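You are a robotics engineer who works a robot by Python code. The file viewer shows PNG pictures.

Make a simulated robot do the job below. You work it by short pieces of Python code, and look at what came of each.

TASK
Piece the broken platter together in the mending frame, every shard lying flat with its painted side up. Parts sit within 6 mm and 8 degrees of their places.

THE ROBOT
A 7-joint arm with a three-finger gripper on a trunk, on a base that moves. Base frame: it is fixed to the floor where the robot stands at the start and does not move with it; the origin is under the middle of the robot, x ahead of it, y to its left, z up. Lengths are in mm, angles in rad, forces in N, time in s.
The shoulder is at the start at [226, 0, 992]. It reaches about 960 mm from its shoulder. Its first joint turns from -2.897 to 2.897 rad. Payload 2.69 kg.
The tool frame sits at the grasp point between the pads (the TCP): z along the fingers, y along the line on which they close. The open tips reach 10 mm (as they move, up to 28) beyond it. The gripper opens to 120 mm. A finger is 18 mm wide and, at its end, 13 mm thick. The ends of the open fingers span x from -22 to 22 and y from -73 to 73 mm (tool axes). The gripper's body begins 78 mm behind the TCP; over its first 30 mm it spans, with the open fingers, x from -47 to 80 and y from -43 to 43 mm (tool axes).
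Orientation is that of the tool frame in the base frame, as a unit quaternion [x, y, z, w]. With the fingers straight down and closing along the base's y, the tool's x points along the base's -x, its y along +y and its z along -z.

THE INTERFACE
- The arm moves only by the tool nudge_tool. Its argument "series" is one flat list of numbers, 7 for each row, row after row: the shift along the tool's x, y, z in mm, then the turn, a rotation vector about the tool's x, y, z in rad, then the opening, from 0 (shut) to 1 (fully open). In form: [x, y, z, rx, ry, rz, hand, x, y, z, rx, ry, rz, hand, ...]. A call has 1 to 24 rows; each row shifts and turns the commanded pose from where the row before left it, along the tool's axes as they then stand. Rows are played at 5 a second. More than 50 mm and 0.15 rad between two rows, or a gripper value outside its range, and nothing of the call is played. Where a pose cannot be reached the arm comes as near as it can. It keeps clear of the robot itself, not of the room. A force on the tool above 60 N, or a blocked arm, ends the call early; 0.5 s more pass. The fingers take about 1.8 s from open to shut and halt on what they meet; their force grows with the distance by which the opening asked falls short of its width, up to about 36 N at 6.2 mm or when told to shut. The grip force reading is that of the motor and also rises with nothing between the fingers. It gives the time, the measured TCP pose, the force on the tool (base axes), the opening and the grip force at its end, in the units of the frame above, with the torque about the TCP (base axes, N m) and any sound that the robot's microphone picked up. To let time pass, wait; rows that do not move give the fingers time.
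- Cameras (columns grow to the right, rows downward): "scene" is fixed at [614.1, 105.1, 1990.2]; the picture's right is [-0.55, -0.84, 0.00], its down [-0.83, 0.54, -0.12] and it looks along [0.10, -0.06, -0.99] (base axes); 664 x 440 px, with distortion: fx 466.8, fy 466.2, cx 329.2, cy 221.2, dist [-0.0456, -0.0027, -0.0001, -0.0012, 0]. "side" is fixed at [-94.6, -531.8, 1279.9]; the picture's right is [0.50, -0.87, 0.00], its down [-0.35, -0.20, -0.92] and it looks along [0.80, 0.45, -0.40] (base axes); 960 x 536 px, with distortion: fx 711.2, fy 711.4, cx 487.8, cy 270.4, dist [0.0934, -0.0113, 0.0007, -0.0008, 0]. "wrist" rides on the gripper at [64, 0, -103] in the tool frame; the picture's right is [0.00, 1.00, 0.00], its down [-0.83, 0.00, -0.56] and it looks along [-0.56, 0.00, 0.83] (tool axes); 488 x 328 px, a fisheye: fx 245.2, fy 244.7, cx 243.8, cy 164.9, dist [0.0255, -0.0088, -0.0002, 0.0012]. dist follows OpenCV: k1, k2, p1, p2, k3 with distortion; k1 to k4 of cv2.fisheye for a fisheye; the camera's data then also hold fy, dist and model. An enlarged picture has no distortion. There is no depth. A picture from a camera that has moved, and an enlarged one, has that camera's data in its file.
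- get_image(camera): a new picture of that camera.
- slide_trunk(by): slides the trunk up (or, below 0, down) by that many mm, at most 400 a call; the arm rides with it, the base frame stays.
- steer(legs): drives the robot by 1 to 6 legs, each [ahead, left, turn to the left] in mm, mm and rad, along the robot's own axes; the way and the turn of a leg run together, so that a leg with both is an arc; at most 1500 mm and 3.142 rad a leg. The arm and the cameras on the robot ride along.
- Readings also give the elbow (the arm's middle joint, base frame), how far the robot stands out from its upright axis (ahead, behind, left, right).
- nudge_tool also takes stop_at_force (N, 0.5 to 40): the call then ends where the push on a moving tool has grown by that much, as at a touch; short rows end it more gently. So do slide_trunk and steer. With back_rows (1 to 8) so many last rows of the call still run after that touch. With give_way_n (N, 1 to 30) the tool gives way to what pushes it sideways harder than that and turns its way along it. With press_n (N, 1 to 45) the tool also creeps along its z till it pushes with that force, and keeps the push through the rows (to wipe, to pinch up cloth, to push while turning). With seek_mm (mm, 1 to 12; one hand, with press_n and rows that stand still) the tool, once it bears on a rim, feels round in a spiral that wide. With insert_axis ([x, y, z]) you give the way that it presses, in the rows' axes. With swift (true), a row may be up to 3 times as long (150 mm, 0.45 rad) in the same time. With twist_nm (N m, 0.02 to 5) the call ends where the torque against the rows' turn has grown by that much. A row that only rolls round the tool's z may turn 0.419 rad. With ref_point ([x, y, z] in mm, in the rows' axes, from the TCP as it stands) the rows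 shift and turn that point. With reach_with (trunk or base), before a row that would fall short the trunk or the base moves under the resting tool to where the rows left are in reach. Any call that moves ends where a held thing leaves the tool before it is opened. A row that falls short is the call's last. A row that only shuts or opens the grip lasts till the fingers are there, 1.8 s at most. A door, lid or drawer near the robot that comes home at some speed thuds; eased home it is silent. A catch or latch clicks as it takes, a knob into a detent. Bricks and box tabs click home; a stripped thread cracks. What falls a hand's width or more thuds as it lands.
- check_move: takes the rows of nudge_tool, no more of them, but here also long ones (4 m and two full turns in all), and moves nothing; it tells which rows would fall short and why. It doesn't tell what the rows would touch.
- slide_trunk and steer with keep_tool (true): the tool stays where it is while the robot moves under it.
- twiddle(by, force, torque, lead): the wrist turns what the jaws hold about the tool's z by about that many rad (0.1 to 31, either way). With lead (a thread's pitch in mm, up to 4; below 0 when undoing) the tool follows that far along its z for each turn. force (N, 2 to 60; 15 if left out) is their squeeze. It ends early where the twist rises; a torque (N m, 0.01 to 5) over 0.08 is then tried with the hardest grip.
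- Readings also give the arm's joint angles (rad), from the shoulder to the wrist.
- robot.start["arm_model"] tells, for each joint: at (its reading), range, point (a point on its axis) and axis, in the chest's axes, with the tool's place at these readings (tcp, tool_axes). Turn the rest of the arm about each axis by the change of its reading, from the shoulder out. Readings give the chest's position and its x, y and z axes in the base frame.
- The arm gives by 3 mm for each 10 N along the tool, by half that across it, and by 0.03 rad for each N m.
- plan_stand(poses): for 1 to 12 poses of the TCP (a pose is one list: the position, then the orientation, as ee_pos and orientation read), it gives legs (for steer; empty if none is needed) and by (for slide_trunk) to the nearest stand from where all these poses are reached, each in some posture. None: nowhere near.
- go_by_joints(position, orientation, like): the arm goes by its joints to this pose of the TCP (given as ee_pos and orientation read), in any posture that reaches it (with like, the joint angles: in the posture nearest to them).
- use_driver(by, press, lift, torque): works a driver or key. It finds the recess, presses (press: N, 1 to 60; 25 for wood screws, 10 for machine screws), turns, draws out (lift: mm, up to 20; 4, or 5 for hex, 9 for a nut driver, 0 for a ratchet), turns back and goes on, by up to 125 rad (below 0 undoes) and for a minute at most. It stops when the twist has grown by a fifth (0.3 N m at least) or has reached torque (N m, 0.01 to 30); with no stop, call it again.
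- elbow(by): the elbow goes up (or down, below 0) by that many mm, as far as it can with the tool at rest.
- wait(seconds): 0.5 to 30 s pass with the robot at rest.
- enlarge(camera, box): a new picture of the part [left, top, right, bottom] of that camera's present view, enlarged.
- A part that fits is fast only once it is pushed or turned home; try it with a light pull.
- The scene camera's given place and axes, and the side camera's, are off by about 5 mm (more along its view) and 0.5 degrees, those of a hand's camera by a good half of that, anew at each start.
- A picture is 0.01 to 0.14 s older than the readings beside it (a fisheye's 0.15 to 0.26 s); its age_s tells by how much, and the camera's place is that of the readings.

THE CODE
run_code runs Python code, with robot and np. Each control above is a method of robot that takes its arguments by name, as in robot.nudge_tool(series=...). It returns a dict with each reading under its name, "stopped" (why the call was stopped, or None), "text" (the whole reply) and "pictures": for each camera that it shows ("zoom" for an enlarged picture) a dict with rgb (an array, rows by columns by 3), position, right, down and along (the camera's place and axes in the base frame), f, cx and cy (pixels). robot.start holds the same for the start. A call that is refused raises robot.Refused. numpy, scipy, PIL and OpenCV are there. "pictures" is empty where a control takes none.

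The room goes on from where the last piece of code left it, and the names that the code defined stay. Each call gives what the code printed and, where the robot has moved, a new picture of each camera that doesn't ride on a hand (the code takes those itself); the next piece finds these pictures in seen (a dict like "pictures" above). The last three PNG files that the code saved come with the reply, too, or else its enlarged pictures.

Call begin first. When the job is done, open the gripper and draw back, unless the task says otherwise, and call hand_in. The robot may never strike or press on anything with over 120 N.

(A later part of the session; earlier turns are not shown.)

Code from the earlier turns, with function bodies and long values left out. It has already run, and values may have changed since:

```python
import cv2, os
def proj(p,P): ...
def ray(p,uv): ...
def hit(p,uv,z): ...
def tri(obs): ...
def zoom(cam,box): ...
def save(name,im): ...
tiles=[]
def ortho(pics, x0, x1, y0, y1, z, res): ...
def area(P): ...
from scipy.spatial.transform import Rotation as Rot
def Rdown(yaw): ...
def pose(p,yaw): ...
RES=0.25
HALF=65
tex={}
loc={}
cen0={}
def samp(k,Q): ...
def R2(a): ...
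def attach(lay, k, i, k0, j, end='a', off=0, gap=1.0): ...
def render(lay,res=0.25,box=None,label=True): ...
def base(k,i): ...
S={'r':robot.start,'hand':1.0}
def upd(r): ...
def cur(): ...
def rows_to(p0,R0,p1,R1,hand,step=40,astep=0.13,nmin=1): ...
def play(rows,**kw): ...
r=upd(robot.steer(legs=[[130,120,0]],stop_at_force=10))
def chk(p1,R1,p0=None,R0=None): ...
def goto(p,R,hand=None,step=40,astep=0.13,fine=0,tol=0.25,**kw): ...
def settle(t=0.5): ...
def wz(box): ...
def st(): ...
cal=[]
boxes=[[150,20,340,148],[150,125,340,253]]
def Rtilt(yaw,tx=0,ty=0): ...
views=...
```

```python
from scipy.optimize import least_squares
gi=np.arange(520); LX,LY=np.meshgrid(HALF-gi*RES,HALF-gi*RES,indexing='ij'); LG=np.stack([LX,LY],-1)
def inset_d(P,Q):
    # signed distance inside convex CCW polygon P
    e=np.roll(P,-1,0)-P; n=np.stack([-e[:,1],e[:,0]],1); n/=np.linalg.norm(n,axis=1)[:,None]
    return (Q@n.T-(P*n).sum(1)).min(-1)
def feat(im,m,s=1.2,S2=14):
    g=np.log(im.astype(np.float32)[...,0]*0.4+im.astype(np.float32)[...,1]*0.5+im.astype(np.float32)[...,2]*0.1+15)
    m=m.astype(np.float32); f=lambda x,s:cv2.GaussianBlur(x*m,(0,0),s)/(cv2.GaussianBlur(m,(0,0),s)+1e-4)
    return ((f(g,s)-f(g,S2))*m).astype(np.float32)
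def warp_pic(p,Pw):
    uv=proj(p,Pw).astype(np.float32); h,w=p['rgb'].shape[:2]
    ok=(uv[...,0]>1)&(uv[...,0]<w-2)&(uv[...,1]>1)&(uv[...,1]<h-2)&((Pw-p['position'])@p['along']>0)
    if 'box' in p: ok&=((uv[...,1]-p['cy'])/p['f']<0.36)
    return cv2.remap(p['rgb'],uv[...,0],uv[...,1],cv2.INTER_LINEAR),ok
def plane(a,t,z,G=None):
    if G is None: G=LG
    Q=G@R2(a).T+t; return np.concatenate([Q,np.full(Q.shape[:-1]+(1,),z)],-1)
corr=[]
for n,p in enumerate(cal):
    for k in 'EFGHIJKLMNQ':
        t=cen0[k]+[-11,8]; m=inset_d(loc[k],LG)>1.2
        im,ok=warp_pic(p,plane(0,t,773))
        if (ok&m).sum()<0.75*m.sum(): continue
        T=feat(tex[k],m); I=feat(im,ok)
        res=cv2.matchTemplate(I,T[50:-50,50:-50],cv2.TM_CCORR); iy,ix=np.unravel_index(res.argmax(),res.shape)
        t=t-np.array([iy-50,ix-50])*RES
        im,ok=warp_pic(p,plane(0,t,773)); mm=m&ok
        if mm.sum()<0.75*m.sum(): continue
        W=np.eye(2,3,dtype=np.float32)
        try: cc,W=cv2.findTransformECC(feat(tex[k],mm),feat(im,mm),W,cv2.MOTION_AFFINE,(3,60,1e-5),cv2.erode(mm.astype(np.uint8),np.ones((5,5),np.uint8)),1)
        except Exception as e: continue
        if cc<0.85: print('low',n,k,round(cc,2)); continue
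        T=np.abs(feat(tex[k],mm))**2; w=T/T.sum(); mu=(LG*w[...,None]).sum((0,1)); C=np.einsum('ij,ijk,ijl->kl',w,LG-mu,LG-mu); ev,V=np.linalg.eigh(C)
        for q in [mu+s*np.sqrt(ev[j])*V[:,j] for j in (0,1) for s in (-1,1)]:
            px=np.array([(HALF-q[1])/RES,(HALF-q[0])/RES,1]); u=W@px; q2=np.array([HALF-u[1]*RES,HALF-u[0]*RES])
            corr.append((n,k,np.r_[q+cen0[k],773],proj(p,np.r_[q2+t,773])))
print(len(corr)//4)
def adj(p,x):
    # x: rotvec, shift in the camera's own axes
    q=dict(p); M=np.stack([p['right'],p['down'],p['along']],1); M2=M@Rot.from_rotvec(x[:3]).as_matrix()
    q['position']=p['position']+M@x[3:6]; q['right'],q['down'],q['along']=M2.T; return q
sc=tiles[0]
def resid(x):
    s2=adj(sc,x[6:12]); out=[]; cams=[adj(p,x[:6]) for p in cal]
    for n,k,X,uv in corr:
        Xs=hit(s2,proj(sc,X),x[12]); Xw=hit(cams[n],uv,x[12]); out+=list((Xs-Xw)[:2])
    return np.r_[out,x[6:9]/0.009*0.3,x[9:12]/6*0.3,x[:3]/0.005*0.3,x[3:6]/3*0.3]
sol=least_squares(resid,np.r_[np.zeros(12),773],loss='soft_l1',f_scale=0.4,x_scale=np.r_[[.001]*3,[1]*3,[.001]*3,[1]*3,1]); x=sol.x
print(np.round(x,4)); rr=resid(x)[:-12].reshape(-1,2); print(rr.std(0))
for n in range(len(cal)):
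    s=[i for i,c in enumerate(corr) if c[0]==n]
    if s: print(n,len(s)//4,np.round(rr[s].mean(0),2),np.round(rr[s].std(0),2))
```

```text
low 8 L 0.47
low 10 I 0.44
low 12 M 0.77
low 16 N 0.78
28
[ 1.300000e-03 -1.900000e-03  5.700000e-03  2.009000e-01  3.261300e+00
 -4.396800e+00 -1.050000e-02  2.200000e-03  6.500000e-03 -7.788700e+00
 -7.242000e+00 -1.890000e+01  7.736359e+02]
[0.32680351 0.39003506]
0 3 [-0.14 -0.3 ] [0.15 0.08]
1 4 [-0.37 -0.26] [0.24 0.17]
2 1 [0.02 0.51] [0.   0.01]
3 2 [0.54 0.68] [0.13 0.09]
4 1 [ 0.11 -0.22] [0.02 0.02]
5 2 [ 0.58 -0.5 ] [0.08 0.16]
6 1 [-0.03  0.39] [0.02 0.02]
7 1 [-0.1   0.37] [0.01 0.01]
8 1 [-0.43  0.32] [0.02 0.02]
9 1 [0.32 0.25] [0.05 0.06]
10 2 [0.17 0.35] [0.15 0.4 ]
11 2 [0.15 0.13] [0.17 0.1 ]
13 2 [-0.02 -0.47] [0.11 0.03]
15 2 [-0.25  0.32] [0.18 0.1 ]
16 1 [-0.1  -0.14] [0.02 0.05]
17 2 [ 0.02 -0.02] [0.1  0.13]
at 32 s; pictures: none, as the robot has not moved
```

```python
XC=x.copy()
goto([720,-100,900],Rdown(np.pi)); goto([700,165,880],Rdown(np.pi)); settle(); st()
fing={}
for h in (1.0,0.7,0.55,0.4,0.25,0.0):
    play([[0,0,0,0,0,0,h]]); settle(0.5); w=S['r']['gripper_width']
    hw=max(60,min(190,w*1.1+50))
    fing[h]=wz([244-hw,50,244+hw,200]); print(h,w,S['r']['grasp_force'],fing[h]['rgb'].shape)
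save('a.png',np.vstack([np.hstack([cv2.copyMakeBorder(fing[h]['rgb'],0,488-fing[h]['rgb'].shape[0],0,488-fing[h]['rgb'].shape[1],0) for h in hs]) for hs in [(1.0,0.7,0.55),(0.4,0.25,0.0)]])*1.5)
z=zoom('side',[290,170,410,290]); save('b.png',z['rgb'])
```

```text
t 36.0 P [700.6 163.8 878.9] yaw -179.9 z [ 0.    -0.006 -1.   ] F [0.1, 0.4, 0.5] w 120.1 0.0 q [-1.288, 1.71, 1.267, 2.262, -1.878, -1.703, -1.019] elb [486.9, 453.0, 1054.1]
1.0 120.1 0.1 (488, 488, 3)
0.7 83.9 0.0 (488, 488, 3)
0.55 66.2 0.0 (488, 488, 3)
0.4 48.2 0.1 (488, 488, 3)
0.25 29.9 0.0 (488, 488, 3)
0.0 0.0 29.5 (488, 488, 3)
at 43 s; pictures: scene, side, a.png, b.png
```

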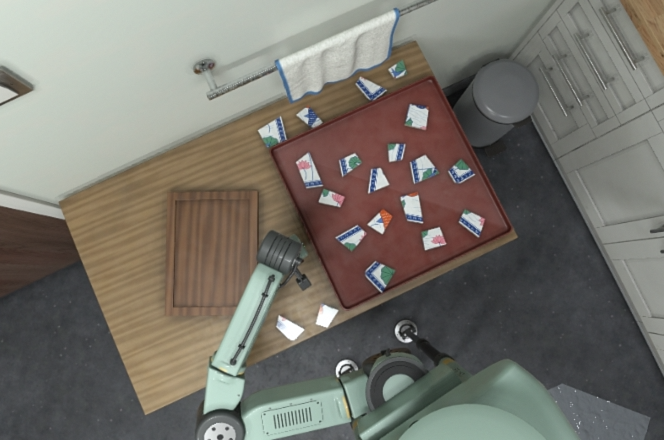

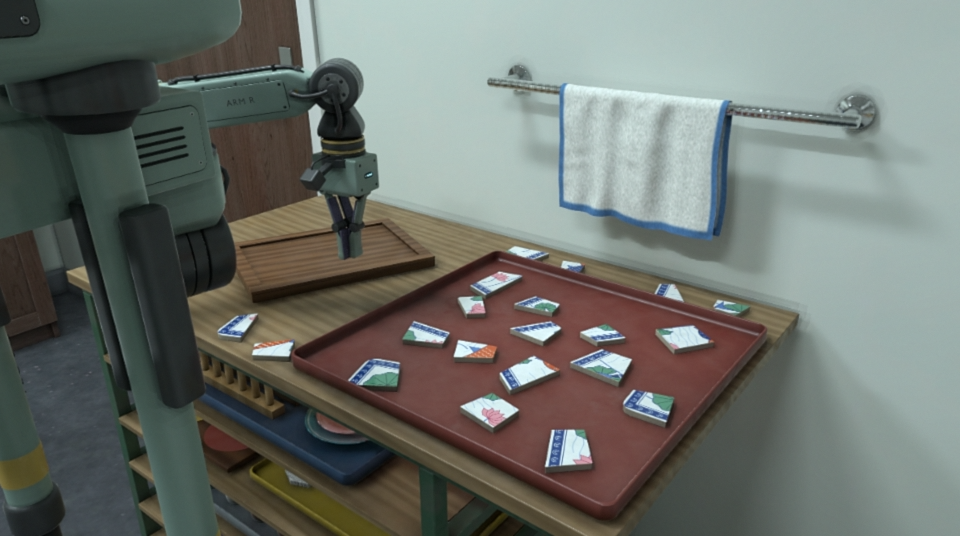

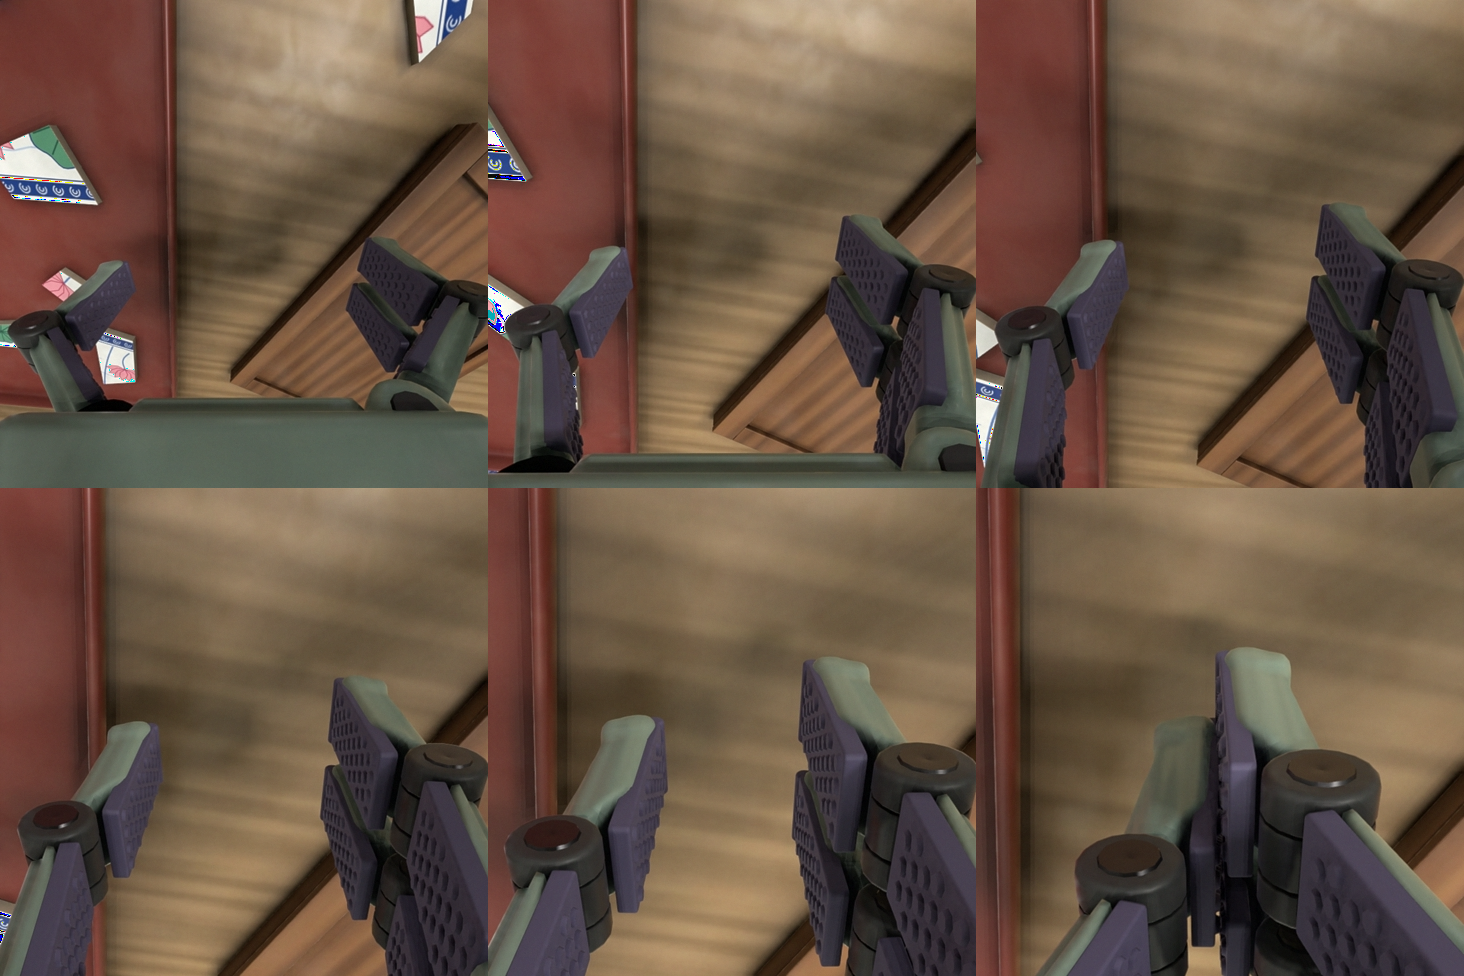

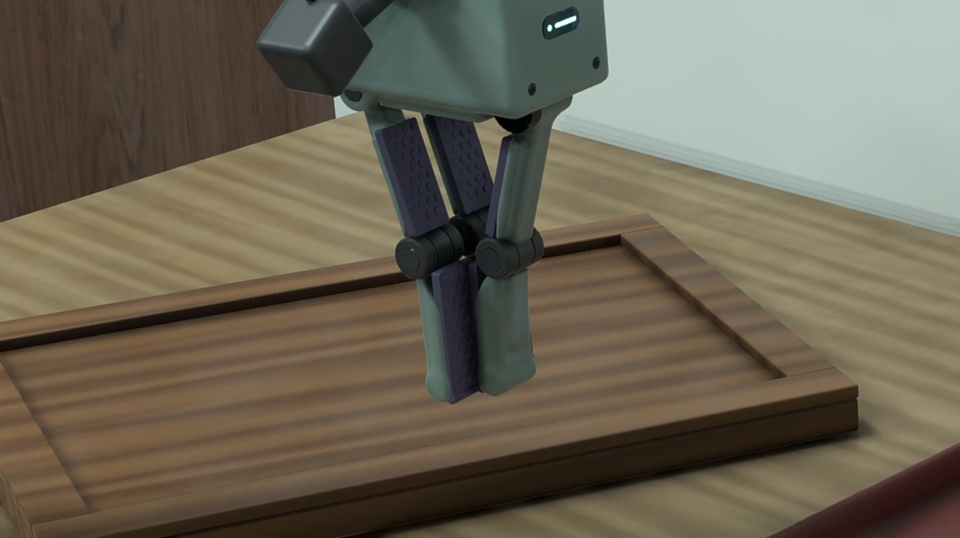

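```python
def touch(maxd=25,f=3,row=2.5):
    n=int(np.ceil(maxd/row)); P,R=cur(); d=R.T@np.array([0,0,-row])
    r=upd(robot.nudge_tool(series=[float(v) for v in list(d)+[0,0,0,S['hand']]]*n,stop_at_force=f))
    return r
goto([700,170,810],Rdown(np.pi),fine=1)
tt=[]
for h in (0.05,0.3,0.45,0.6):
    play([[0,0,0,0,0,0,h]]); goto([700,170,803],Rdown(np.pi),fine=2)
    r=touch(24,3,1.5); print(r['stopped'],r['ee_pos'],r['force']); settle(0.6); st()
    tt.append((S['r']['gripper_width'],cur()[0][2],S['r']['force'][2]))
    goto([700,170,806],Rdown(np.pi))
print(tt)
```

```text
stopped in row 13: the force on the tool changed by as much as was asked; the commanded pose now lies on the row's line, as far along as the tool got [699.7, 168.9, 787.2] [-0.2, 0.0, -0.4]
t 51.6 P [699.7 168.9 787.2] yaw -179.9 z [-0.01 -0.   -1.  ] F [0.4, -0.5, 0.5] w 6.1 0.1 q [-1.304, 1.599, 1.496, 2.32, -1.651, -1.611, -1.021] elb [480.7, 456.2, 1007.9]
stopped in row 12: the force on the tool changed by as much as was asked; the commanded pose now lies on the row's line, as far along as the tool got [699.3, 170.4, 789.0] [-0.5, -0.3, 0.1]
t 59.1 P [699.3 170.5 789. ] yaw -179.9 z [ 0.002  0.    -1.   ] F [0.5, -0.1, -1.0] w 36.1 0.1 q [-1.311, 1.592, 1.489, 2.328, -1.641, -1.616, -1.023] elb [479.7, 456.1, 1005.4]
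stopped in row 12: the force on the tool changed by as much as was asked; the commanded pose now lies on the row's line, as far along as the tool got [701.5, 169.3, 787.6] [-0.4, 0.1, 1.3]
t 66.4 P [701.5 169.3 787.6] yaw -179.9 z [ 0.002  0.002 -1.   ] F [-0.7, 0.5, 0.7] w 54.0 0.1 q [-1.307, 1.585, 1.489, 2.325, -1.635, -1.621, -1.021] elb [482.3, 456.7, 1002.6]
stopped in row 14: the force on the tool changed by as much as was asked; the commanded pose now lies on the row's line, as far along as the tool got [700.0, 171.0, 785.3] [0.1, 0.6, 0.0]
t 74.2 P [700.  171.  785.3] yaw -179.9 z [ 0.002  0.    -1.   ] F [0.5, 0.3, -0.1] w 71.9 0.1 q [-1.311, 1.573, 1.491, 2.328, -1.625, -1.627, -1.021] elb [481.5, 457.6, 999.0]
[(6.1, np.float64(787.2), 0.5), (36.1, np.float64(789.0), -1.0), (54.0, np.float64(787.6), 0.7), (71.9, np.float64(785.3), -0.1)]
at 75 s; pictures: scene, side
```

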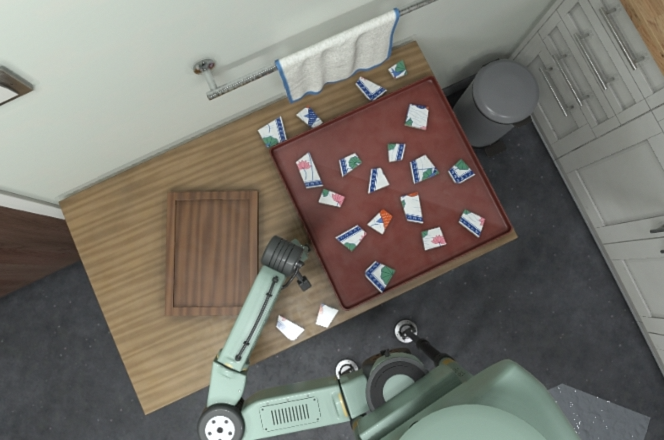

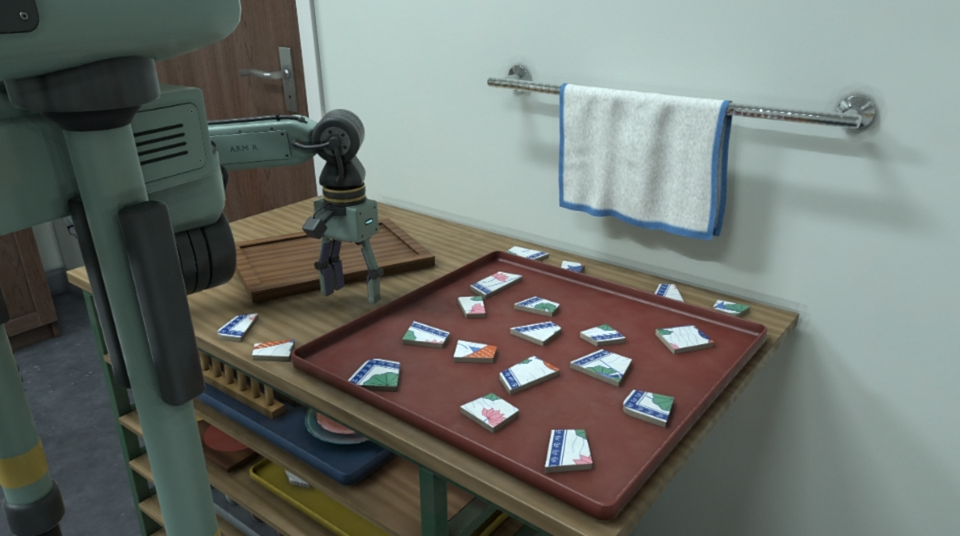

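```python
def tipd(w): return 28-(65-np.sqrt(65**2-(w/2-15.5)**2))
print([round(z-tipd(w),1) for w,z,f in tt])
fc=np.array([[1080-r*0.5,520-c*0.5] for c,r in [(368,152),(697,362),(398,838),(68,630)]])
SC=adj(sc,XC[6:12]); fc=np.array([hit(SC,proj(sc,np.r_[q,773]),783)[:2] for q in fc]); print(fc, np.linalg.norm(fc-np.roll(fc,-1,0),axis=1))
play([[0,0,0,0,0,0,0.3]]); goto([700,170,850],Rdown(np.pi))
fpics=[]; ft=[]
cF=fc.mean(0)
for i in range(4):
    q=fc[i]+(cF-fc[i])/np.linalg.norm(cF-fc[i])*55
    goto([q[0],q[1],850],Rdown(np.pi)); goto([q[0],q[1],812],Rdown(np.pi),fine=1)
    r=touch(20,3,1.5); settle(); ft.append(cur()[0]-[0,0,tipd(S['r']['gripper_width'])]); print(r['stopped'] is not None,ft[-1],S['r']['force'],np.round(cur()[1][:,2],3))
    goto([q[0],q[1],850],Rdown(np.pi))
q=(fc[1]+fc[2])/2; u=(fc[1]-fc[2]); u/=np.linalg.norm(u); n=np.array([u[1],-u[0]]); q=q+n*9
Rr=Rdown(np.arctan2(-u[1],-u[0])); play([[0,0,0,0,0,0,0.05]]); goto([q[0],q[1],850],Rr); goto([q[0],q[1],820],Rr,fine=1)
r=touch(20,3,1.5); settle(); print('rim',r['stopped'] is not None,cur()[0]-[0,0,tipd(S['r']['gripper_width'])],S['r']['force'])
goto([q[0],q[1],850],Rr)
```

```text
[np.float64(760.4), np.float64(761.1), np.float64(760.6), np.float64(760.6)]
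[[1004.50959259  343.98111233]
 [ 897.86923024  179.27641867]
 [ 659.58978498  331.80609732]
 [ 765.53669803  497.39253147]] [196.21366669 282.91765039 196.57979439 283.97730165]
True [949.4        342.3        782.54809472] [-0.1, -0.3, 1.0] [ 0.004  0.002 -1.   ]
True [879.7        230.7        777.04809472] [0.5, 0.0, 0.2] [ 0.  0. -1.]
True [713.8        334.8        778.64809472] [0.8, 0.1, -0.7] [ 0.    -0.002 -1.   ]
True [787.5        446.9        783.14809472] [0.1, -0.1, -0.3] [ 0.  0. -1.]
rim True [773.6        247.8        783.10346796] [-0.1, -0.9, -0.2]
at 107 s; pictures: scene, side
```

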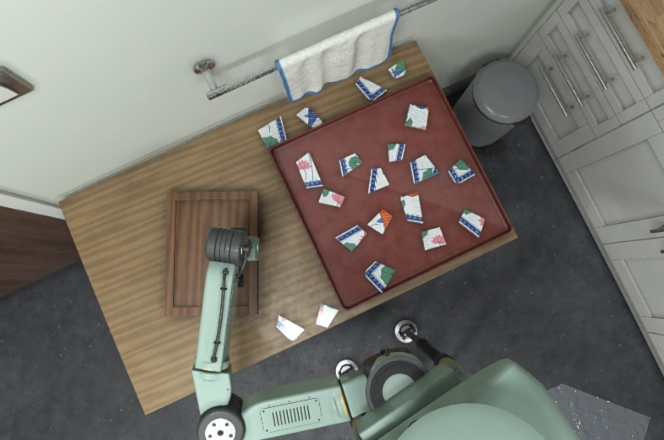

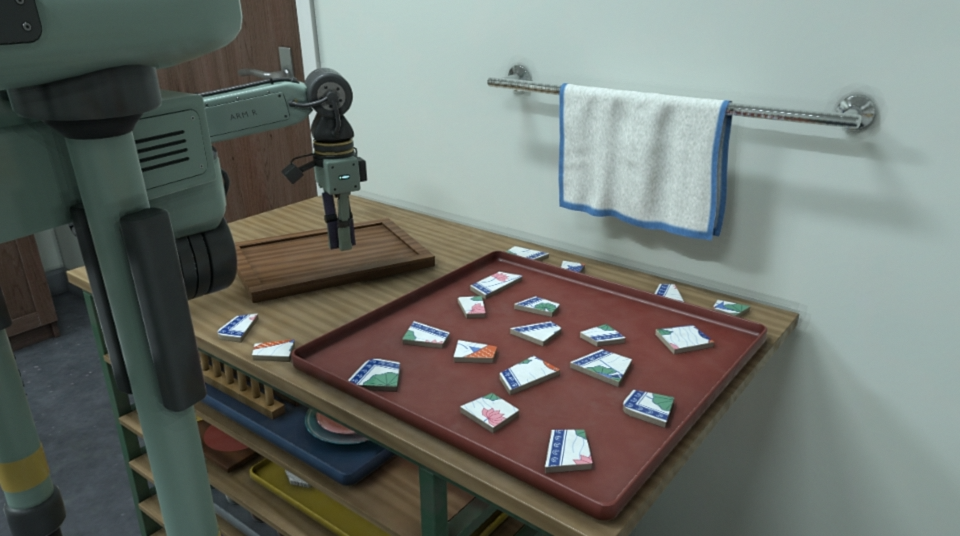

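```python
def wmove(d,hand=None,n=1,**kw):
    P,R=cur(); v=R.T@np.array(d,float)/n
    return play([list(v)+[0,0,0,S['hand'] if hand is None else hand]]*n,**kw)
for q in [cF,cF+[70,20],cF+[-70,-10],cF+[40,-70],cF+[-30,70]]:
    goto([q[0],q[1],822],Rr); goto([q[0],q[1],811],Rr,fine=1)
    r=touch(12,3,1.0); out=[]
    for j in range(3):
        settle(0.6); out.append((round(cur()[0][2]-tipd(S['r']['gripper_width']),2),S['r']['force'][2]))
        if j<2: wmove([0,0,-1.0])
    print(np.round(cur()[0][:2],1),out,np.round(cur()[1][:,2],4))
    wmove([0,0,15])
goto([cF[0],cF[1],830],Rr); settle(); st()
for d in [[0.5,0,0]]*4+[[-0.5,0,0]]*4+[[0,0.5,0]]*3+[[0,-0.5,0]]*3+[[0,0,0]]*2:
    wmove(d); settle(0.6); P,R=cur(); print(d,P,np.round(Rot.from_matrix(Rr.T@R).as_rotvec(),4))
```

```text
[832.5 337.4] [(np.float64(777.8), -0.1), (np.float64(777.8), 2.8), (np.float64(777.7), 4.9)] [ 0.0025  0.0014 -1.    ]
[899.9 357.2] [(np.float64(776.7), 0.1), (np.float64(776.7), 2.6), (np.float64(776.76), 3.8)] [ 0.005   0.0027 -1.    ]
[761.3 327.6] [(np.float64(775.95), -0.3), (np.float64(775.95), 2.6), (np.float64(775.85), 5.6)] [ 0.0025  0.0014 -1.    ]
[872.5 267.6] [(np.float64(776.15), 0.2), (np.float64(776.15), 2.8), (np.float64(776.05), 5.6)] [ 1.9e-03 -6.0e-04 -1.0e+00]
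[802.  407.9] [(np.float64(777.45), -0.2), (np.float64(777.45), 3.1), (np.float64(777.45), 5.3)] [ 0.0038 -0.0011 -1.    ]
t 150.6 P [831.9 338.9 831.1] yaw 147.1 z [-0.0033  0.0031 -1.    ] F [0.4, 0.2, 0.0] w 5.6 0.0 q [-1.267, 1.543, 1.395, 1.696, -1.564, -1.752, 0.147] elb [494.8, 452.2, 1000.3]
[0.5, 0, 0] [833.6 340.8 830.4] [0.0011 0.0038 0.0026]
[0.5, 0, 0] [833.6 340.8 830.4] [0.0011 0.0038 0.0026]
[0.5, 0, 0] [833.6 340.8 830.4] [0.0011 0.0038 0.0026]
[0.5, 0, 0] [833.4 338.2 830.7] [0.0011 0.0038 0.0026]
[-0.5, 0, 0] [833.4 338.2 830.7] [0.0011 0.0038 0.0026]
[-0.5, 0, 0] [833.1 339.3 830.7] [0.0011 0.0038 0.0026]
[-0.5, 0, 0] [833.1 339.3 830.7] [0.0011 0.0038 0.0026]
[-0.5, 0, 0] [832.7 337.6 830.1] [0.0011 0.0038 0.0026]
[0, 0.5, 0] [832.7 337.6 830.1] [0.0011 0.0038 0.0026]
[0, 0.5, 0] [831.5 339.7 830.1] [0.0011 0.0038 0.0026]
[0, 0.5, 0] [831.5 339.7 830.2] [0.0011 0.0038 0.0026]
[0, -0.5, 0] [831.5 339.7 830.1] [0.0011 0.0038 0.0026]
[0, -0.5, 0] [834.1 339.1 829.2] [0.0011 0.0038 0.0026]
[0, -0.5, 0] [831.6 338.8 828.9] [0.0011 0.0038 0.0026]
[0, 0, 0] [831.6 338.8 828.9] [0.0011 0.0038 0.0026]
[0, 0, 0] [831.6 338.8 828.9] [0.0011 0.0038 0.0026]
at 166 s; pictures: scene, side
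```

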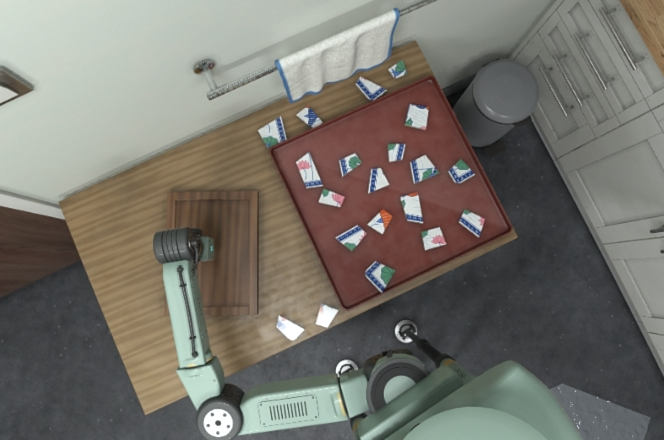

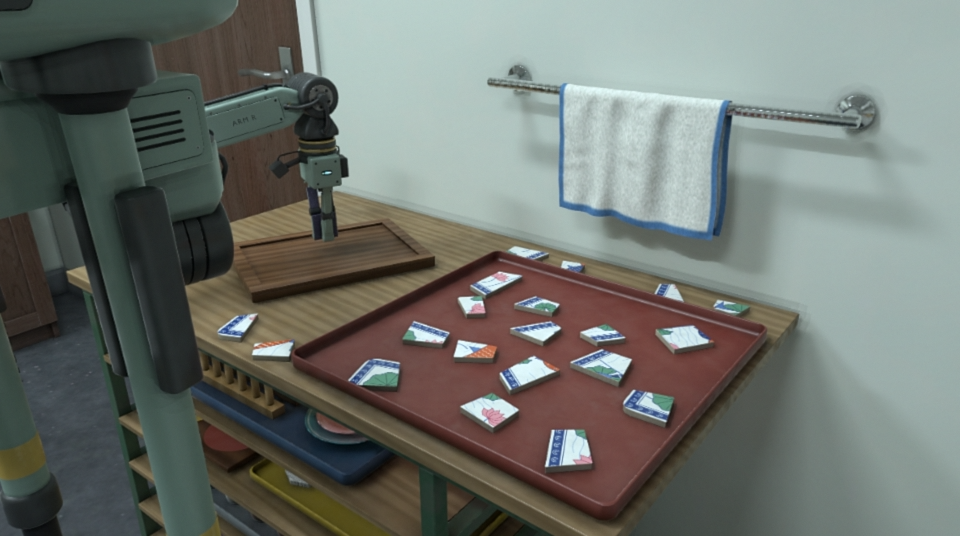

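```python
def campose():
    p=robot.get_image(camera='wrist')['pictures']['wrist']; return p['position'],np.stack([p['right'],p['down'],p['along']],1)
c0,M0=campose()
for d in [[0.5,0,0]]*4+[[-0.5,0,0]]*4+[[0,0.5,0]]*3+[[0,-0.5,0]]*3+[[0,0,0.5]]*3+[[0,0,-0.5]]*3+[[0,0,0]]*2+[[10,0,0],[-10,0,0],[0,30,0],[0,-30,0]]:
    wmove(d); settle(0.5); P,R=cur(); c,M=campose(); print(d,P,np.round(c-c0,2),np.round(Rot.from_matrix(M@M0.T).as_rotvec(),4),np.round(R.T@(c-P),1))
```

```text
[0.5, 0, 0] [831.6 338.8 828.9] [0. 0. 0.] [ 0.  0. -0.] [  64.1    1.7 -103.8]
[0.5, 0, 0] [833.5 337.9 829.4] [ 1.5 -1.   0.9] [-0.001   0.0027  0.0003] [  64.2    1.3 -104.3]
[0.5, 0, 0] [834.2 339.5 829.9] [ 0.3 -0.7  1.9] [ 0.0004  0.0023 -0.0003] [  65.1   -0.8 -104.8]
[0.5, 0, 0] [834.2 339.5 829.9] [ 0.3 -0.7  1.8] [ 0.0003  0.0023 -0.0003] [  65.1   -0.8 -104.7]
[-0.5, 0, 0] [834.2 339.5 829.9] [ 0.2 -0.7  1.9] [ 0.0004  0.0023 -0.0002] [  65.2   -0.9 -104.8]
[-0.5, 0, 0] [832.8 336.9 830.4] [ 0.  -1.7 -0.7] [-0.0017  0.0025  0.    ] [  65.     1.1 -101.7]
[-0.5, 0, 0] [832.7 339.2 829.5] [-0.9 -0.9  1.2] [-0.0002  0.0007 -0.0014] [  64.9   -0.6 -104.5]
[-0.5, 0, 0] [831.2 337.  829.7] [-0.6 -3.2  0.6] [-0.0025  0.0034 -0.0008] [  63.3    0.3 -103.7]
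[0, 0.5, 0] [832.5 339.8 829.8] [-0.7 -1.2  1. ] [-0.0007  0.0007 -0.0002] [  64.1   -1.1 -104. ]
[0, 0.5, 0] [832.5 339.8 829.8] [-0.7 -1.2  1. ] [-0.0006  0.0006 -0.0002] [  64.1   -1.1 -104. ]
[0, 0.5, 0] [831.8 340.1 829. ] [-0.9  0.1  0.7] [-0.0004  0.0008 -0.0004] [  64.2    0.  -104.5]
[0, -0.5, 0] [831.7 340.1 829. ] [-0.9  0.1  0.7] [-0.0003  0.0009 -0.0004] [ 6.410e+01  1.000e-01 -1.045e+02]
[0, -0.5, 0] [831.  339.8 829.9] [-1.2  0.1  2.4] [-0.0012  0.0019  0.0012] [  63.9    0.5 -105.3]
[0, -0.5, 0] [832.8 338.6 830.3] [ 0.8 -1.1  1.4] [-0.0016  0.0019 -0.0013] [  63.8    0.8 -103.8]
[0, 0, 0.5] [832.7 338.5 830.3] [ 0.8 -1.2  1.4] [-0.0016  0.002  -0.0013] [  63.7    0.9 -103.8]
[0, 0, 0.5] [832.9 339.4 830.7] [ 0.7 -1.4  1.6] [-0.      0.0025  0.0002] [  63.4   -0.2 -103.6]
[0, 0, 0.5] [832.9 339.4 830.6] [ 0.7 -1.4  1.6] [-0.0001  0.0025  0.0002] [  63.4   -0.2 -103.7]
[0, 0, -0.5] [832.9 339.4 830.6] [ 0.7 -1.4  1.6] [-0.0001  0.0025  0.0001] [  63.4   -0.2 -103.7]
[0, 0, -0.5] [833.1 338.7 829.6] [ 0.1 -0.4  0.8] [ 0.0009 -0.0007  0.0005] [  65.     0.8 -103.9]
[0, 0, -0.5] [833.1 338.7 829.7] [ 0.1 -0.4  0.8] [ 0.0009 -0.0007  0.0005] [  65.     0.8 -103.8]
[0, 0, 0] [833.1 338.7 829.7] [ 0.1 -0.4  0.8] [ 0.0009 -0.0007  0.0005] [  65.     0.8 -103.8]
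[0, 0, 0] [833.1 338.7 829.6] [ 0.1 -0.4  0.8] [ 0.0009 -0.0007  0.0005] [  65.     0.8 -103.9]
[10, 0, 0] [840.7 338.2 831. ] [ 9.4 -1.7  1. ] [0.0008 0.0019 0.0005] [  63.1    1.  -102.8]
[-10, 0, 0] [833.3 337.9 830.3] [-0.6 -1.6 -0.4] [-0.0012  0.0027  0.0006] [ 6.550e+01 -1.000e-01 -1.021e+02]
[0, 30, 0] [831.4 367.3 829.9] [-0.4 30.2  0.3] [-0.0006  0.0016 -0.0011] [  65.     3.1 -103.2]
[0, -30, 0] [832.2 339.2 829.8] [-1.  -1.4 -0.4] [-0.0012  0.0019  0.0006] [  64.3   -0.6 -102.6]
at 190 s; pictures: scene, side
```

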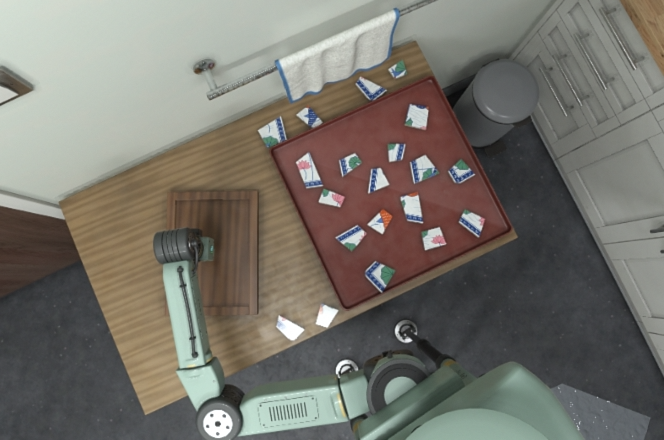

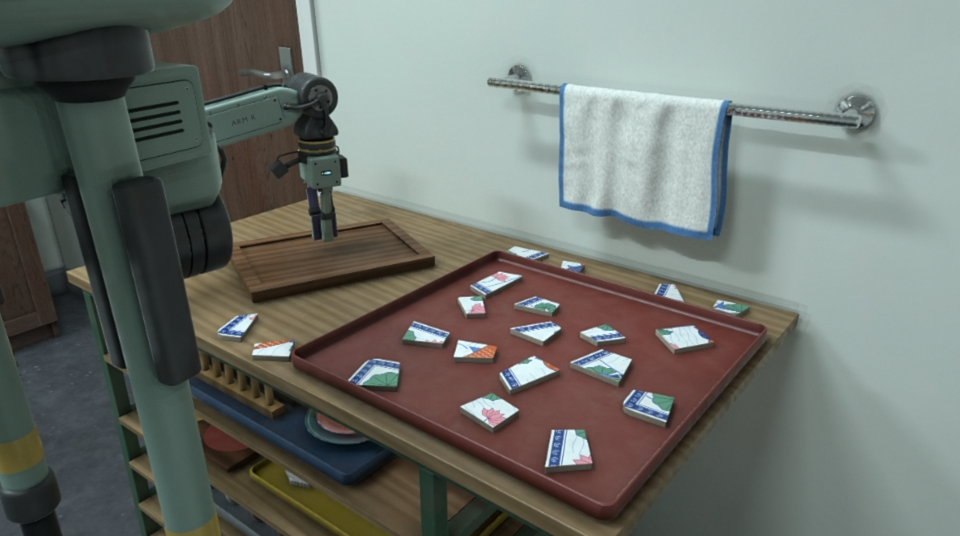

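```python
S['P'],S['R']=cur(); S['res']=[]
def note_reading():
    P,R=cur(); S['res'].append(np.r_[P-S['P'],Rot.from_matrix(R@S['R'].T).as_rotvec()])
def resync(n=None):
    res=np.array(S['res'][-n:] if n else S['res']); m=res.mean(0)
    S['P']=S['P']+m[:3]; S['R']=Rot.from_rotvec(m[3:]).as_matrix()@S['R']; S['res']=[r-m for r in S['res']]
    return np.round(m,4),np.round(res.std(0),4),len(res)
class Halt(Exception): pass
def run(rows,**kw):
    for i in range(0,len(rows),24):
        ch=rows[i:i+24]
        r=upd(robot.nudge_tool(series=[float(x) for row in ch for x in row],**kw)); S['hand']=ch[-1][6]
        if r['stopped'] or 'short' in r['text']:
            S['P'],S['R']=cur(); S['res']=[]; print(r['text']); raise Halt(str(r['stopped']))
        for row in ch:
            S['P']=S['P']+S['R']@np.array(row[:3]); S['R']=S['R']@Rot.from_rotvec(row[3:6]).as_matrix()
    return r
def go(p=None,R=None,hand=None,step=40,astep=0.13,wait=0,check=True,**kw):
    p=S['P'] if p is None else np.array(p,float); R=S['R'] if R is None else R
    rows=rows_to(S['P'],S['R'],p,R,S['hand'] if hand is None else hand,step,astep)
    if check and len(rows)>1:
        r2=rows_to(S['P'],S['R'],p,R,S['hand'],100,0.3)
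        c=robot.check_move(series=[float(x) for row in r2 for x in row])
        if 'every row is in reach' not in c: raise Halt(c['text'])
    r=run(rows,**kw)
    if wait: r=settle(wait); note_reading()
    return r
def rel(d,**kw): return go(S['P']+np.array(d,float),**kw)
def wz(box):
    p=dict(zoom('wrist',box)); p['P']=S['P'].copy(); p['R']=S['R'].copy(); p['box']=box; p['open']=S['r']['gripper_width']; p['Pm'],p['Rm']=cur(); return p
rel([0,0,40],wait=0.5)
for q in [[800,250,880],[780,150,880],[760,80,880],[740,30,880],[730,-20,880],[720,-60,880]]: go(q,Rdown(np.pi),hand=1.0,wait=0.5)
print(resync()); st(); print(S['r']['trunk travel left (down, up)'])
cal2=[]
views=[([720,-70,880],180,0,0),([720,-70,840],180,0,0),([720,-70,860],135,0,0),([720,-70,840],90,0,0),([720,-70,860],45,0,0),([720,-70,840],0,0,0),([720,-70,850],-45,0,0),([720,-70,850],30,0,0.35),([720,-70,860],135,0,0.4),([720,-70,880],180,0.35,0),([720,-70,870],180,-0.3,-0.2),([720,-70,850],225,0,0),([720,-70,840],255,0,0),([700,-220,860],180,0,0),([620,-220,860],130,0,0),([740,-260,860],90,0,0),([800,-100,860],90,0,0),([720,-70,880],180,0,0)]
for p,y,tx,ty in views:
    try: go(p,Rtilt(np.radians(y),tx,ty),wait=0.7)
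    except Halt as e: print('skip',p,y,e); continue
    for b in boxes: cal2.append(wz(b))
print(len(cal2)); print(np.round(np.array(S['res']),4)); 
```

```text
(array([ 6.7140e-01, -1.1286e+00, -1.4300e-02,  6.0000e-04,  4.3000e-03,
       -3.4000e-03]), array([0.8497, 0.7401, 0.8509, 0.0014, 0.002 , 0.0014]), 7)
t 199.9 P [720.3 -61.6 880.8] yaw 179.8 z [-0.006  0.    -1.   ] F [0.7, 0.5, -0.1] w 119.6 0.0 q [-0.637, 1.885, 1.421, 2.082, -1.922, -1.545, -1.459] elb [647.9, 294.4, 1114.2]
[-574.0, 40.0]
36
[[ 1.8286e+00  4.2860e-01  2.1430e-01 -6.0000e-04 -4.3000e-03  3.4000e-03]
 [ 4.2860e-01 -1.4714e+00 -1.7857e+00  3.4000e-03 -3.0000e-04 -6.0000e-04]
 [-1.7140e-01  9.2860e-01  3.1430e-01 -6.0000e-04  1.7000e-03 -6.0000e-04]
 [-2.7140e-01 -7.1400e-02 -4.8570e-01 -6.0000e-04 -3.0000e-04 -6.0000e-04]
 [-1.0714e+00  2.8600e-02  9.1430e-01 -6.0000e-04 -3.0000e-04 -6.0000e-04]
 [-3.7140e-01  6.2860e-01  1.4300e-02 -6.0000e-04  1.7000e-03 -6.0000e-04]
 [-3.7140e-01 -4.7140e-01  8.1430e-01 -6.0000e-04  1.7000e-03 -6.0000e-04]
 [-2.0000e+00  8.0000e-01  5.0000e-01 -0.0000e+00  0.0000e+00  2.0000e-03]
 [-1.5000e+00  1.5000e+00  7.0000e-01  0.0000e+00 -0.0000e+00  2.0000e-03]
 [-2.0000e+00  1.0000e+00  1.5000e+00 -8.0000e-04 -1.8000e-03 -5.0000e-04]
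 [-9.0000e-01  1.6000e+00 -6.0000e-01  0.0000e+00  2.8000e-03  0.0000e+00]
 [-8.0000e-01  1.4000e+00  1.3000e+00  0.0000e+00 -0.0000e+00  5.0000e-03]
 [-9.0000e-01  3.0000e-01  1.8000e+00  0.0000e+00 -0.0000e+00  0.0000e+00]
 [-1.8000e+00 -2.0000e-01  5.0000e-01 -8.0000e-04 -1.8000e-03 -5.0000e-04]
 [-2.1000e+00 -3.0000e-01  9.0000e-01 -5.9000e-03  1.1000e-03 -4.9000e-03]
 [-3.0000e-01  1.2000e+00  2.0000e-01 -2.2000e-03  2.1000e-03 -3.4000e-03]
 [-1.3000e+00  9.0000e-01 -1.4000e+00 -4.0000e-03 -7.0000e-04 -3.9000e-03]
 [-4.0000e-01  6.0000e-01 -1.5000e+00 -4.0000e-03 -4.0000e-04 -4.5000e-03]
 [-1.4000e+00  1.2000e+00  1.0000e+00 -5.2000e-03  2.2000e-03  5.0000e-04]
 [-2.0000e+00  4.0000e-01  0.0000e+00 -2.8000e-03  4.0000e-04 -4.8000e-03]
 [-2.2000e+00  6.0000e-01 -8.0000e-01 -0.0000e+00 -2.0000e-03  2.0000e-03]
 [-2.1000e+00  1.0000e+00 -4.0000e-01 -4.3000e-03 -4.6000e-03 -1.0000e-03]
 [-2.4000e+00  9.0000e-01  8.0000e-01 -1.4000e-03  4.2000e-03  0.0000e+00]
 [-2.9000e+00 -8.0000e-01 -1.5000e+00 -1.4000e-03  1.4000e-03  0.0000e+00]
 [-2.2000e+00  1.6000e+00 -1.1000e+00  0.0000e+00 -4.0000e-03 -2.0000e-03]]
at 246 s; pictures: scene, side, 490_zoom.png, 494_zoom.png, 495_zoom.png
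```

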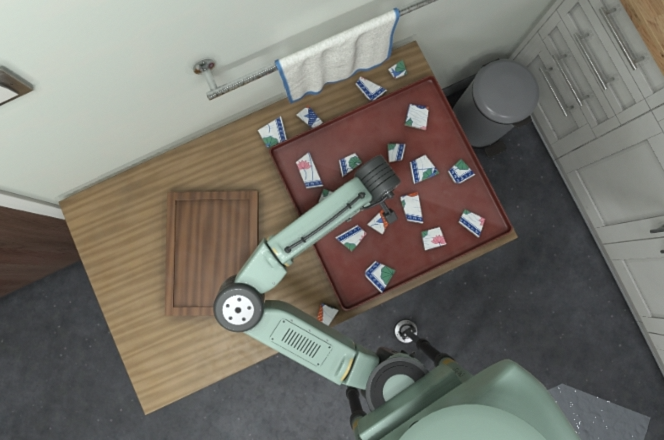

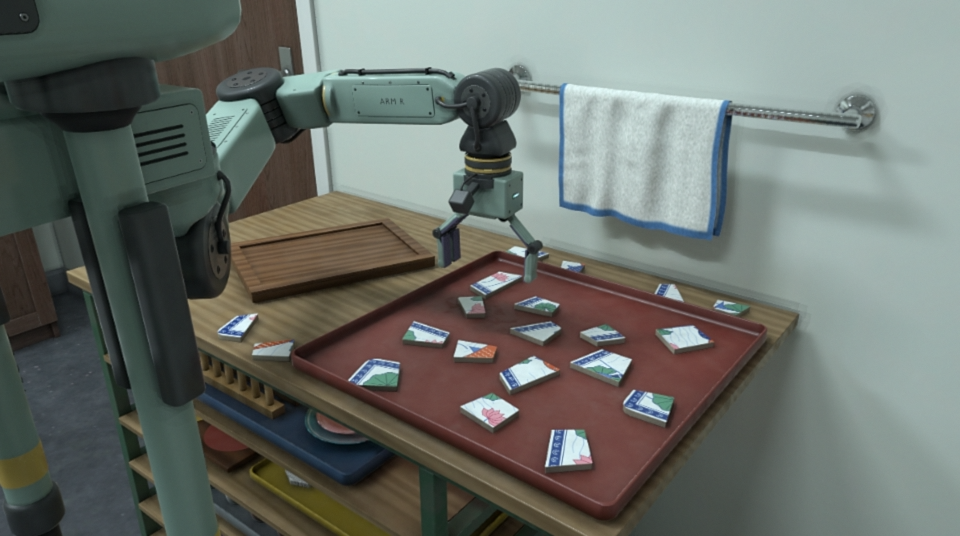

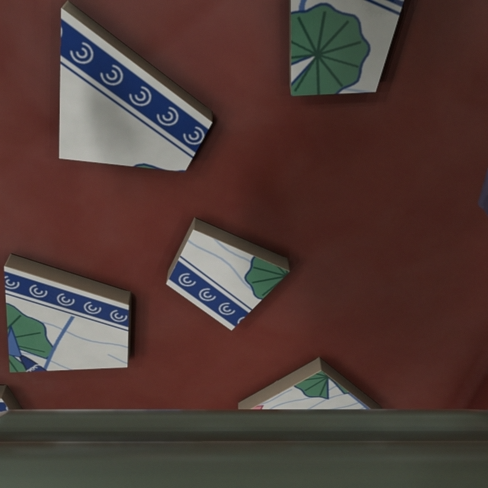

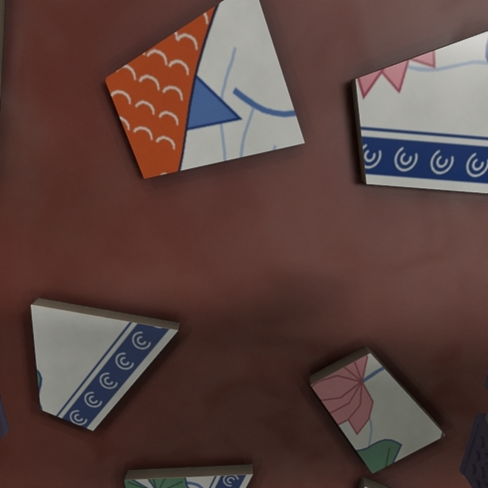

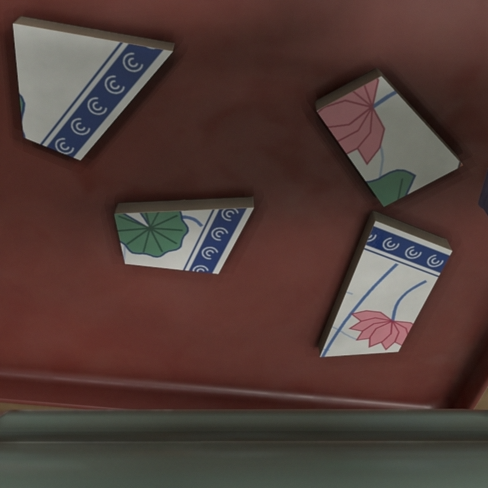

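```python
def fit_T(H):
    c=np.mean([h[0] for h in H],0)
    def f(x):
        Rt=Rot.from_rotvec(x[:3]).as_matrix()
        return np.concatenate([np.r_[(Rt@(P-c)+c+x[3:]-Pm)/0.8,Rot.from_matrix(Rt@R@Rm.T).as_rotvec()/0.0025] for P,R,Pm,Rm in H])
    x=least_squares(f,np.zeros(6),x_scale=[.001]*3+[1]*3).x; Rt=Rot.from_rotvec(x[:3]).as_matrix()
    return Rt,c+x[3:]-Rt@c,x
S['H']=[(p['P'],p['R'],p['Pm'],p['Rm']) for p in cal2[::2]]
def note_reading():
    P,R=cur(); S['H'].append((S['P'].copy(),S['R'].copy(),P,R))
def resync(n=60):
    Rt,t,x=fit_T(S['H'][-n:]); S['P']=Rt@S['P']+t; S['R']=Rt@S['R']; S['H']=[(Rt@P+t,Rt@R,Pm,Rm) for P,R,Pm,Rm in S['H'][-n:]]
    return Rt,t,np.round(x,4)
Rt,t,x=resync(); print(x)
for p in cal2: p['P']=Rt@p['P']+t; p['R']=Rt@p['R']
# mean given mount
mp=np.mean([p['R'].T@(p['position']-p['P']) for p in cal2],0); mR=Rot.from_matrix([p['R'].T@np.stack([p['right'],p['down'],p['along']],1) for p in cal2]).mean().as_matrix()
print(mp,mR)
def cam_at(p,P,R,mp,mR):
    q=dict(p); q['position']=P+R@mp; q['right'],q['down'],q['along']=(R@mR).T; return q
def find_corr(pics,keys):
  corr=[]
  for n,p in enumerate(pics):
    for k in keys:
        t=cen0[k]+[-11,8]; m=inset_d(loc[k],LG)>1.2
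        im,ok=warp_pic(p,plane(0,t,773))
        if (ok&m).sum()<0.7*m.sum(): continue
        T=feat(tex[k],m); I=feat(im,ok)
        res=cv2.matchTemplate(I,T[50:-50,50:-50],cv2.TM_CCORR); iy,ix=np.unravel_index(res.argmax(),res.shape)
        t=t-np.array([iy-50,ix-50])*RES
        im,ok=warp_pic(p,plane(0,t,773)); mm=m&ok
        if mm.sum()<0.7*m.sum(): continue
        W=np.eye(2,3,dtype=np.float32)
        try: cc,W=cv2.findTransformECC(feat(tex[k],mm),feat(im,mm),W,cv2.MOTION_AFFINE,(3,60,1e-5),cv2.erode(mm.astype(np.uint8),np.ones((5,5),np.uint8)),1)
        except Exception as e: continue
        if cc<0.85: continue
        T=np.abs(feat(tex[k],mm))**2; w=T/T.sum(); mu=(LG*w[...,None]).sum((0,1)); C=np.einsum('ij,ijk,ijl->kl',w,LG-mu,LG-mu); ev,V=np.linalg.eigh(C)
        for q in [mu+s*np.sqrt(ev[j])*V[:,j] for j in (0,1) for s in (-1,1)]:
            px=np.array([(HALF-q[1])/RES,(HALF-q[0])/RES,1]); u=W@px; q2=np.array([HALF-u[1]*RES,HALF-u[0]*RES])
            corr.append((n,k,np.r_[q+cen0[k],773],proj(p,np.r_[q2+t,773])))
  return corr
pics=[cam_at(p,p['P'],p['R'],mp,mR) for p in cal2]
corr=find_corr(pics,'EFGHIKLMNOPQR'); print(len(corr)//4)
cn=np.array([c[0] for c in corr]); cuv=np.array([c[3] for c in corr]); csuv=proj(sc,np.array([c[2] for c in corr]))
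def resid(x):
    s2=adj(sc,x[6:12]); Xs=hit(s2,csuv,x[12]); Xw=np.zeros_like(Xs)
    for n in set(cn): Xw[cn==n]=hit(adj(pics[n],x[:6]),cuv[cn==n],x[12])
    return np.r_[(Xs-Xw)[:,:2].ravel(),x[6:9]/0.009*0.3,x[9:12]/np.array([5,5,12])*0.3,x[:3]/0.005*0.3,x[3:6]/3*0.3]
sol=least_squares(resid,np.r_[np.zeros(12),773],loss='soft_l1',f_scale=0.3,x_scale=np.r_[[.001]*3,[1]*3,[.001]*3,[1]*3,1]); x=sol.x
np.set_printoptions(suppress=True,precision=4,linewidth=160)
print(x); rr=resid(x)[:-12].reshape(-1,2); print(rr.std(0))
for n in sorted(set(cn)): print(n,views[n//2][1:],(cn==n).sum()//4,np.round(rr[cn==n].mean(0),2),np.round(rr[cn==n].std(0),2))
```

```text
[-1.7000e-03 -1.0000e-04 -1.0000e-03 -1.6222e+00  7.6110e-01  1.0560e-01]
[  64.51064626   -0.10724672 -103.47353009] [[ 5.12566245e-03 -8.31321426e-01 -5.55768311e-01]
 [ 9.99986696e-01  4.58300173e-03  2.36725754e-03]
 [ 5.79135214e-04 -5.55773050e-01  8.31333857e-01]]
55
[  0.0049   0.0045   0.0012  -0.7584   5.0531  -4.9643  -0.0043   0.0011  -0.0011  -5.1942   0.1016 -15.9946 774.2997]
[0.354  0.4737]
0 (180, 0, 0) 2 [-0.12  0.1 ] [0.02 0.18]
1 (180, 0, 0) 3 [-0.02  0.38] [0.07 0.11]
2 (180, 0, 0) 2 [0.11 0.69] [0.04 0.16]
3 (180, 0, 0) 3 [0.28 0.99] [0.1  0.11]
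4 (135, 0, 0) 1 [-0.23  0.26] [0.03 0.01]
5 (135, 0, 0) 2 [ 0.71 -0.02] [0.13 0.39]
6 (90, 0, 0) 1 [-0.06  0.23] [0.01 0.01]
7 (90, 0, 0) 1 [0.2  0.12] [0.02 0.03]
8 (45, 0, 0) 1 [-0.06 -0.58] [0.07 0.06]
9 (45, 0, 0) 2 [ 0.04 -0.93] [0.19 0.35]
11 (0, 0, 0) 1 [-0.2  0.3] [0.07 0.01]
12 (-45, 0, 0) 1 [0.43 0.22] [0.05 0.01]
13 (-45, 0, 0) 2 [0.25 0.27] [0.18 0.06]
14 (30, 0, 0.35) 1 [ 0.29 -0.67] [0.04 0.11]
15 (30, 0, 0.35) 1 [-0.13  0.07] [0.06 0.04]
16 (135, 0, 0.4) 1 [-0.19  0.22] [0.03 0.03]
18 (180, 0.35, 0) 2 [-0.48 -0.16] [0.18 0.04]
19 (180, 0.35, 0) 2 [-0.6  -0.35] [0.04 0.19]
20 (180, -0.3, -0.2) 2 [ 0.07 -0.54] [0.25 0.12]
21 (180, -0.3, -0.2) 3 [ 0.23 -0.68] [0.28 0.19]
22 (225, 0, 0) 1 [-0.29  0.12] [0.03 0.03]
23 (225, 0, 0) 2 [-0.7   0.09] [0.11 0.06]
25 (255, 0, 0) 2 [ 0.02 -0.3 ] [0.2  0.19]
26 (180, 0, 0) 1 [ 0.44 -0.02] [0.08 0.13]
27 (180, 0, 0) 2 [0.37 0.05] [0.07 0.13]
28 (130, 0, 0) 1 [-0.08 -0.23] [0.05 0.05]
29 (130, 0, 0) 2 [0.09 0.12] [0.04 0.2 ]
30 (90, 0, 0) 2 [-0.28 -0.35] [0.25 0.07]
32 (90, 0, 0) 1 [-0.86  0.27] [0.08 0.06]
33 (90, 0, 0) 2 [0.01 0.44] [0.16 0.15]
34 (180, 0, 0) 2 [ 0.04 -0.25] [0.2  0.18]
35 (180, 0, 0) 3 [-0.1  -0.25] [0.19 0.17]
at 246 s; pictures: none, as the robot has not moved
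```

```python
XC2=x.copy(); SC=adj(sc,XC2[6:12])
def s2w(q,z): return hit(SC,proj(sc,np.r_[q,773]),z)[:2]
def soft(zc,lo=6,step=1.0,fth=2.5):
    # zc: TCP height to start from; steps down till the force shows; returns the TCP contact height
    go([S['P'][0],S['P'][1],zc],step=15); f0=np.array(settle(0.6)['force'])
    for i in range(int(lo/step)):
        rel([0,0,-step]); f=np.array(settle(0.5)['force'])-f0
        if f[2]>fth: return S['P'][2]+f[2]/2.9,f
    return None,f
go(hand=0.1); settle(1.5); go(hand=0.1); w=S['r']['gripper_width']; print(w)
for name,q,z0 in [('N top',s2w(cen0['N'],773),777),('K top',s2w(cen0['K'],773),777),('tray',[700,-130+8],768),('tray',[880,-160],768)]:
    if name=='tray' and q[0]==700: q=[590,-100]
    go([q[0],q[1],830],wait=0.5)
    z,f=soft(z0+tipd(w),lo=10); print(name,np.round(q),None if z is None else z-tipd(w),f); rel([0,0,30])
go([800,-100,860]); go([700,170,850],wait=0.5)
z,f=soft(764+tipd(w),lo=8); print('table',z-tipd(w),f); rel([0,0,50])
for q in [cF,cF+[90,0],cF+[-90,0]]:
    go([q[0],q[1],840],wait=0.5); z,f=soft(780+tipd(w),lo=8); print('floor',z-tipd(w),f); rel([0,0,30])
print(resync()[2])
```

```text
12.2
N top [ 640. -173.] 775.0 [ 0.1 -0.8  2.9]
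K top [ 715. -256.] 775.0 [0.6 0.4 2.9]
tray [ 590 -100] 766.1379310344828 [-0.2 -0.6  3.3]
tray [ 880 -160] 766.5517241379313 [-1.   0.1  4.5]
table 761.9655172413794 [ 0.1 -0.3  2.8]
floor 778.8965517241379 [2.6 2.  5.5]
floor 778.5862068965517 [0.4 1.3 4.6]
floor 779.0344827586208 [ 0.  -1.4  3. ]
[-0.0004  0.0001 -0.0002  0.138  -0.3776 -0.2654]
at 305 s; pictures: scene, side
```

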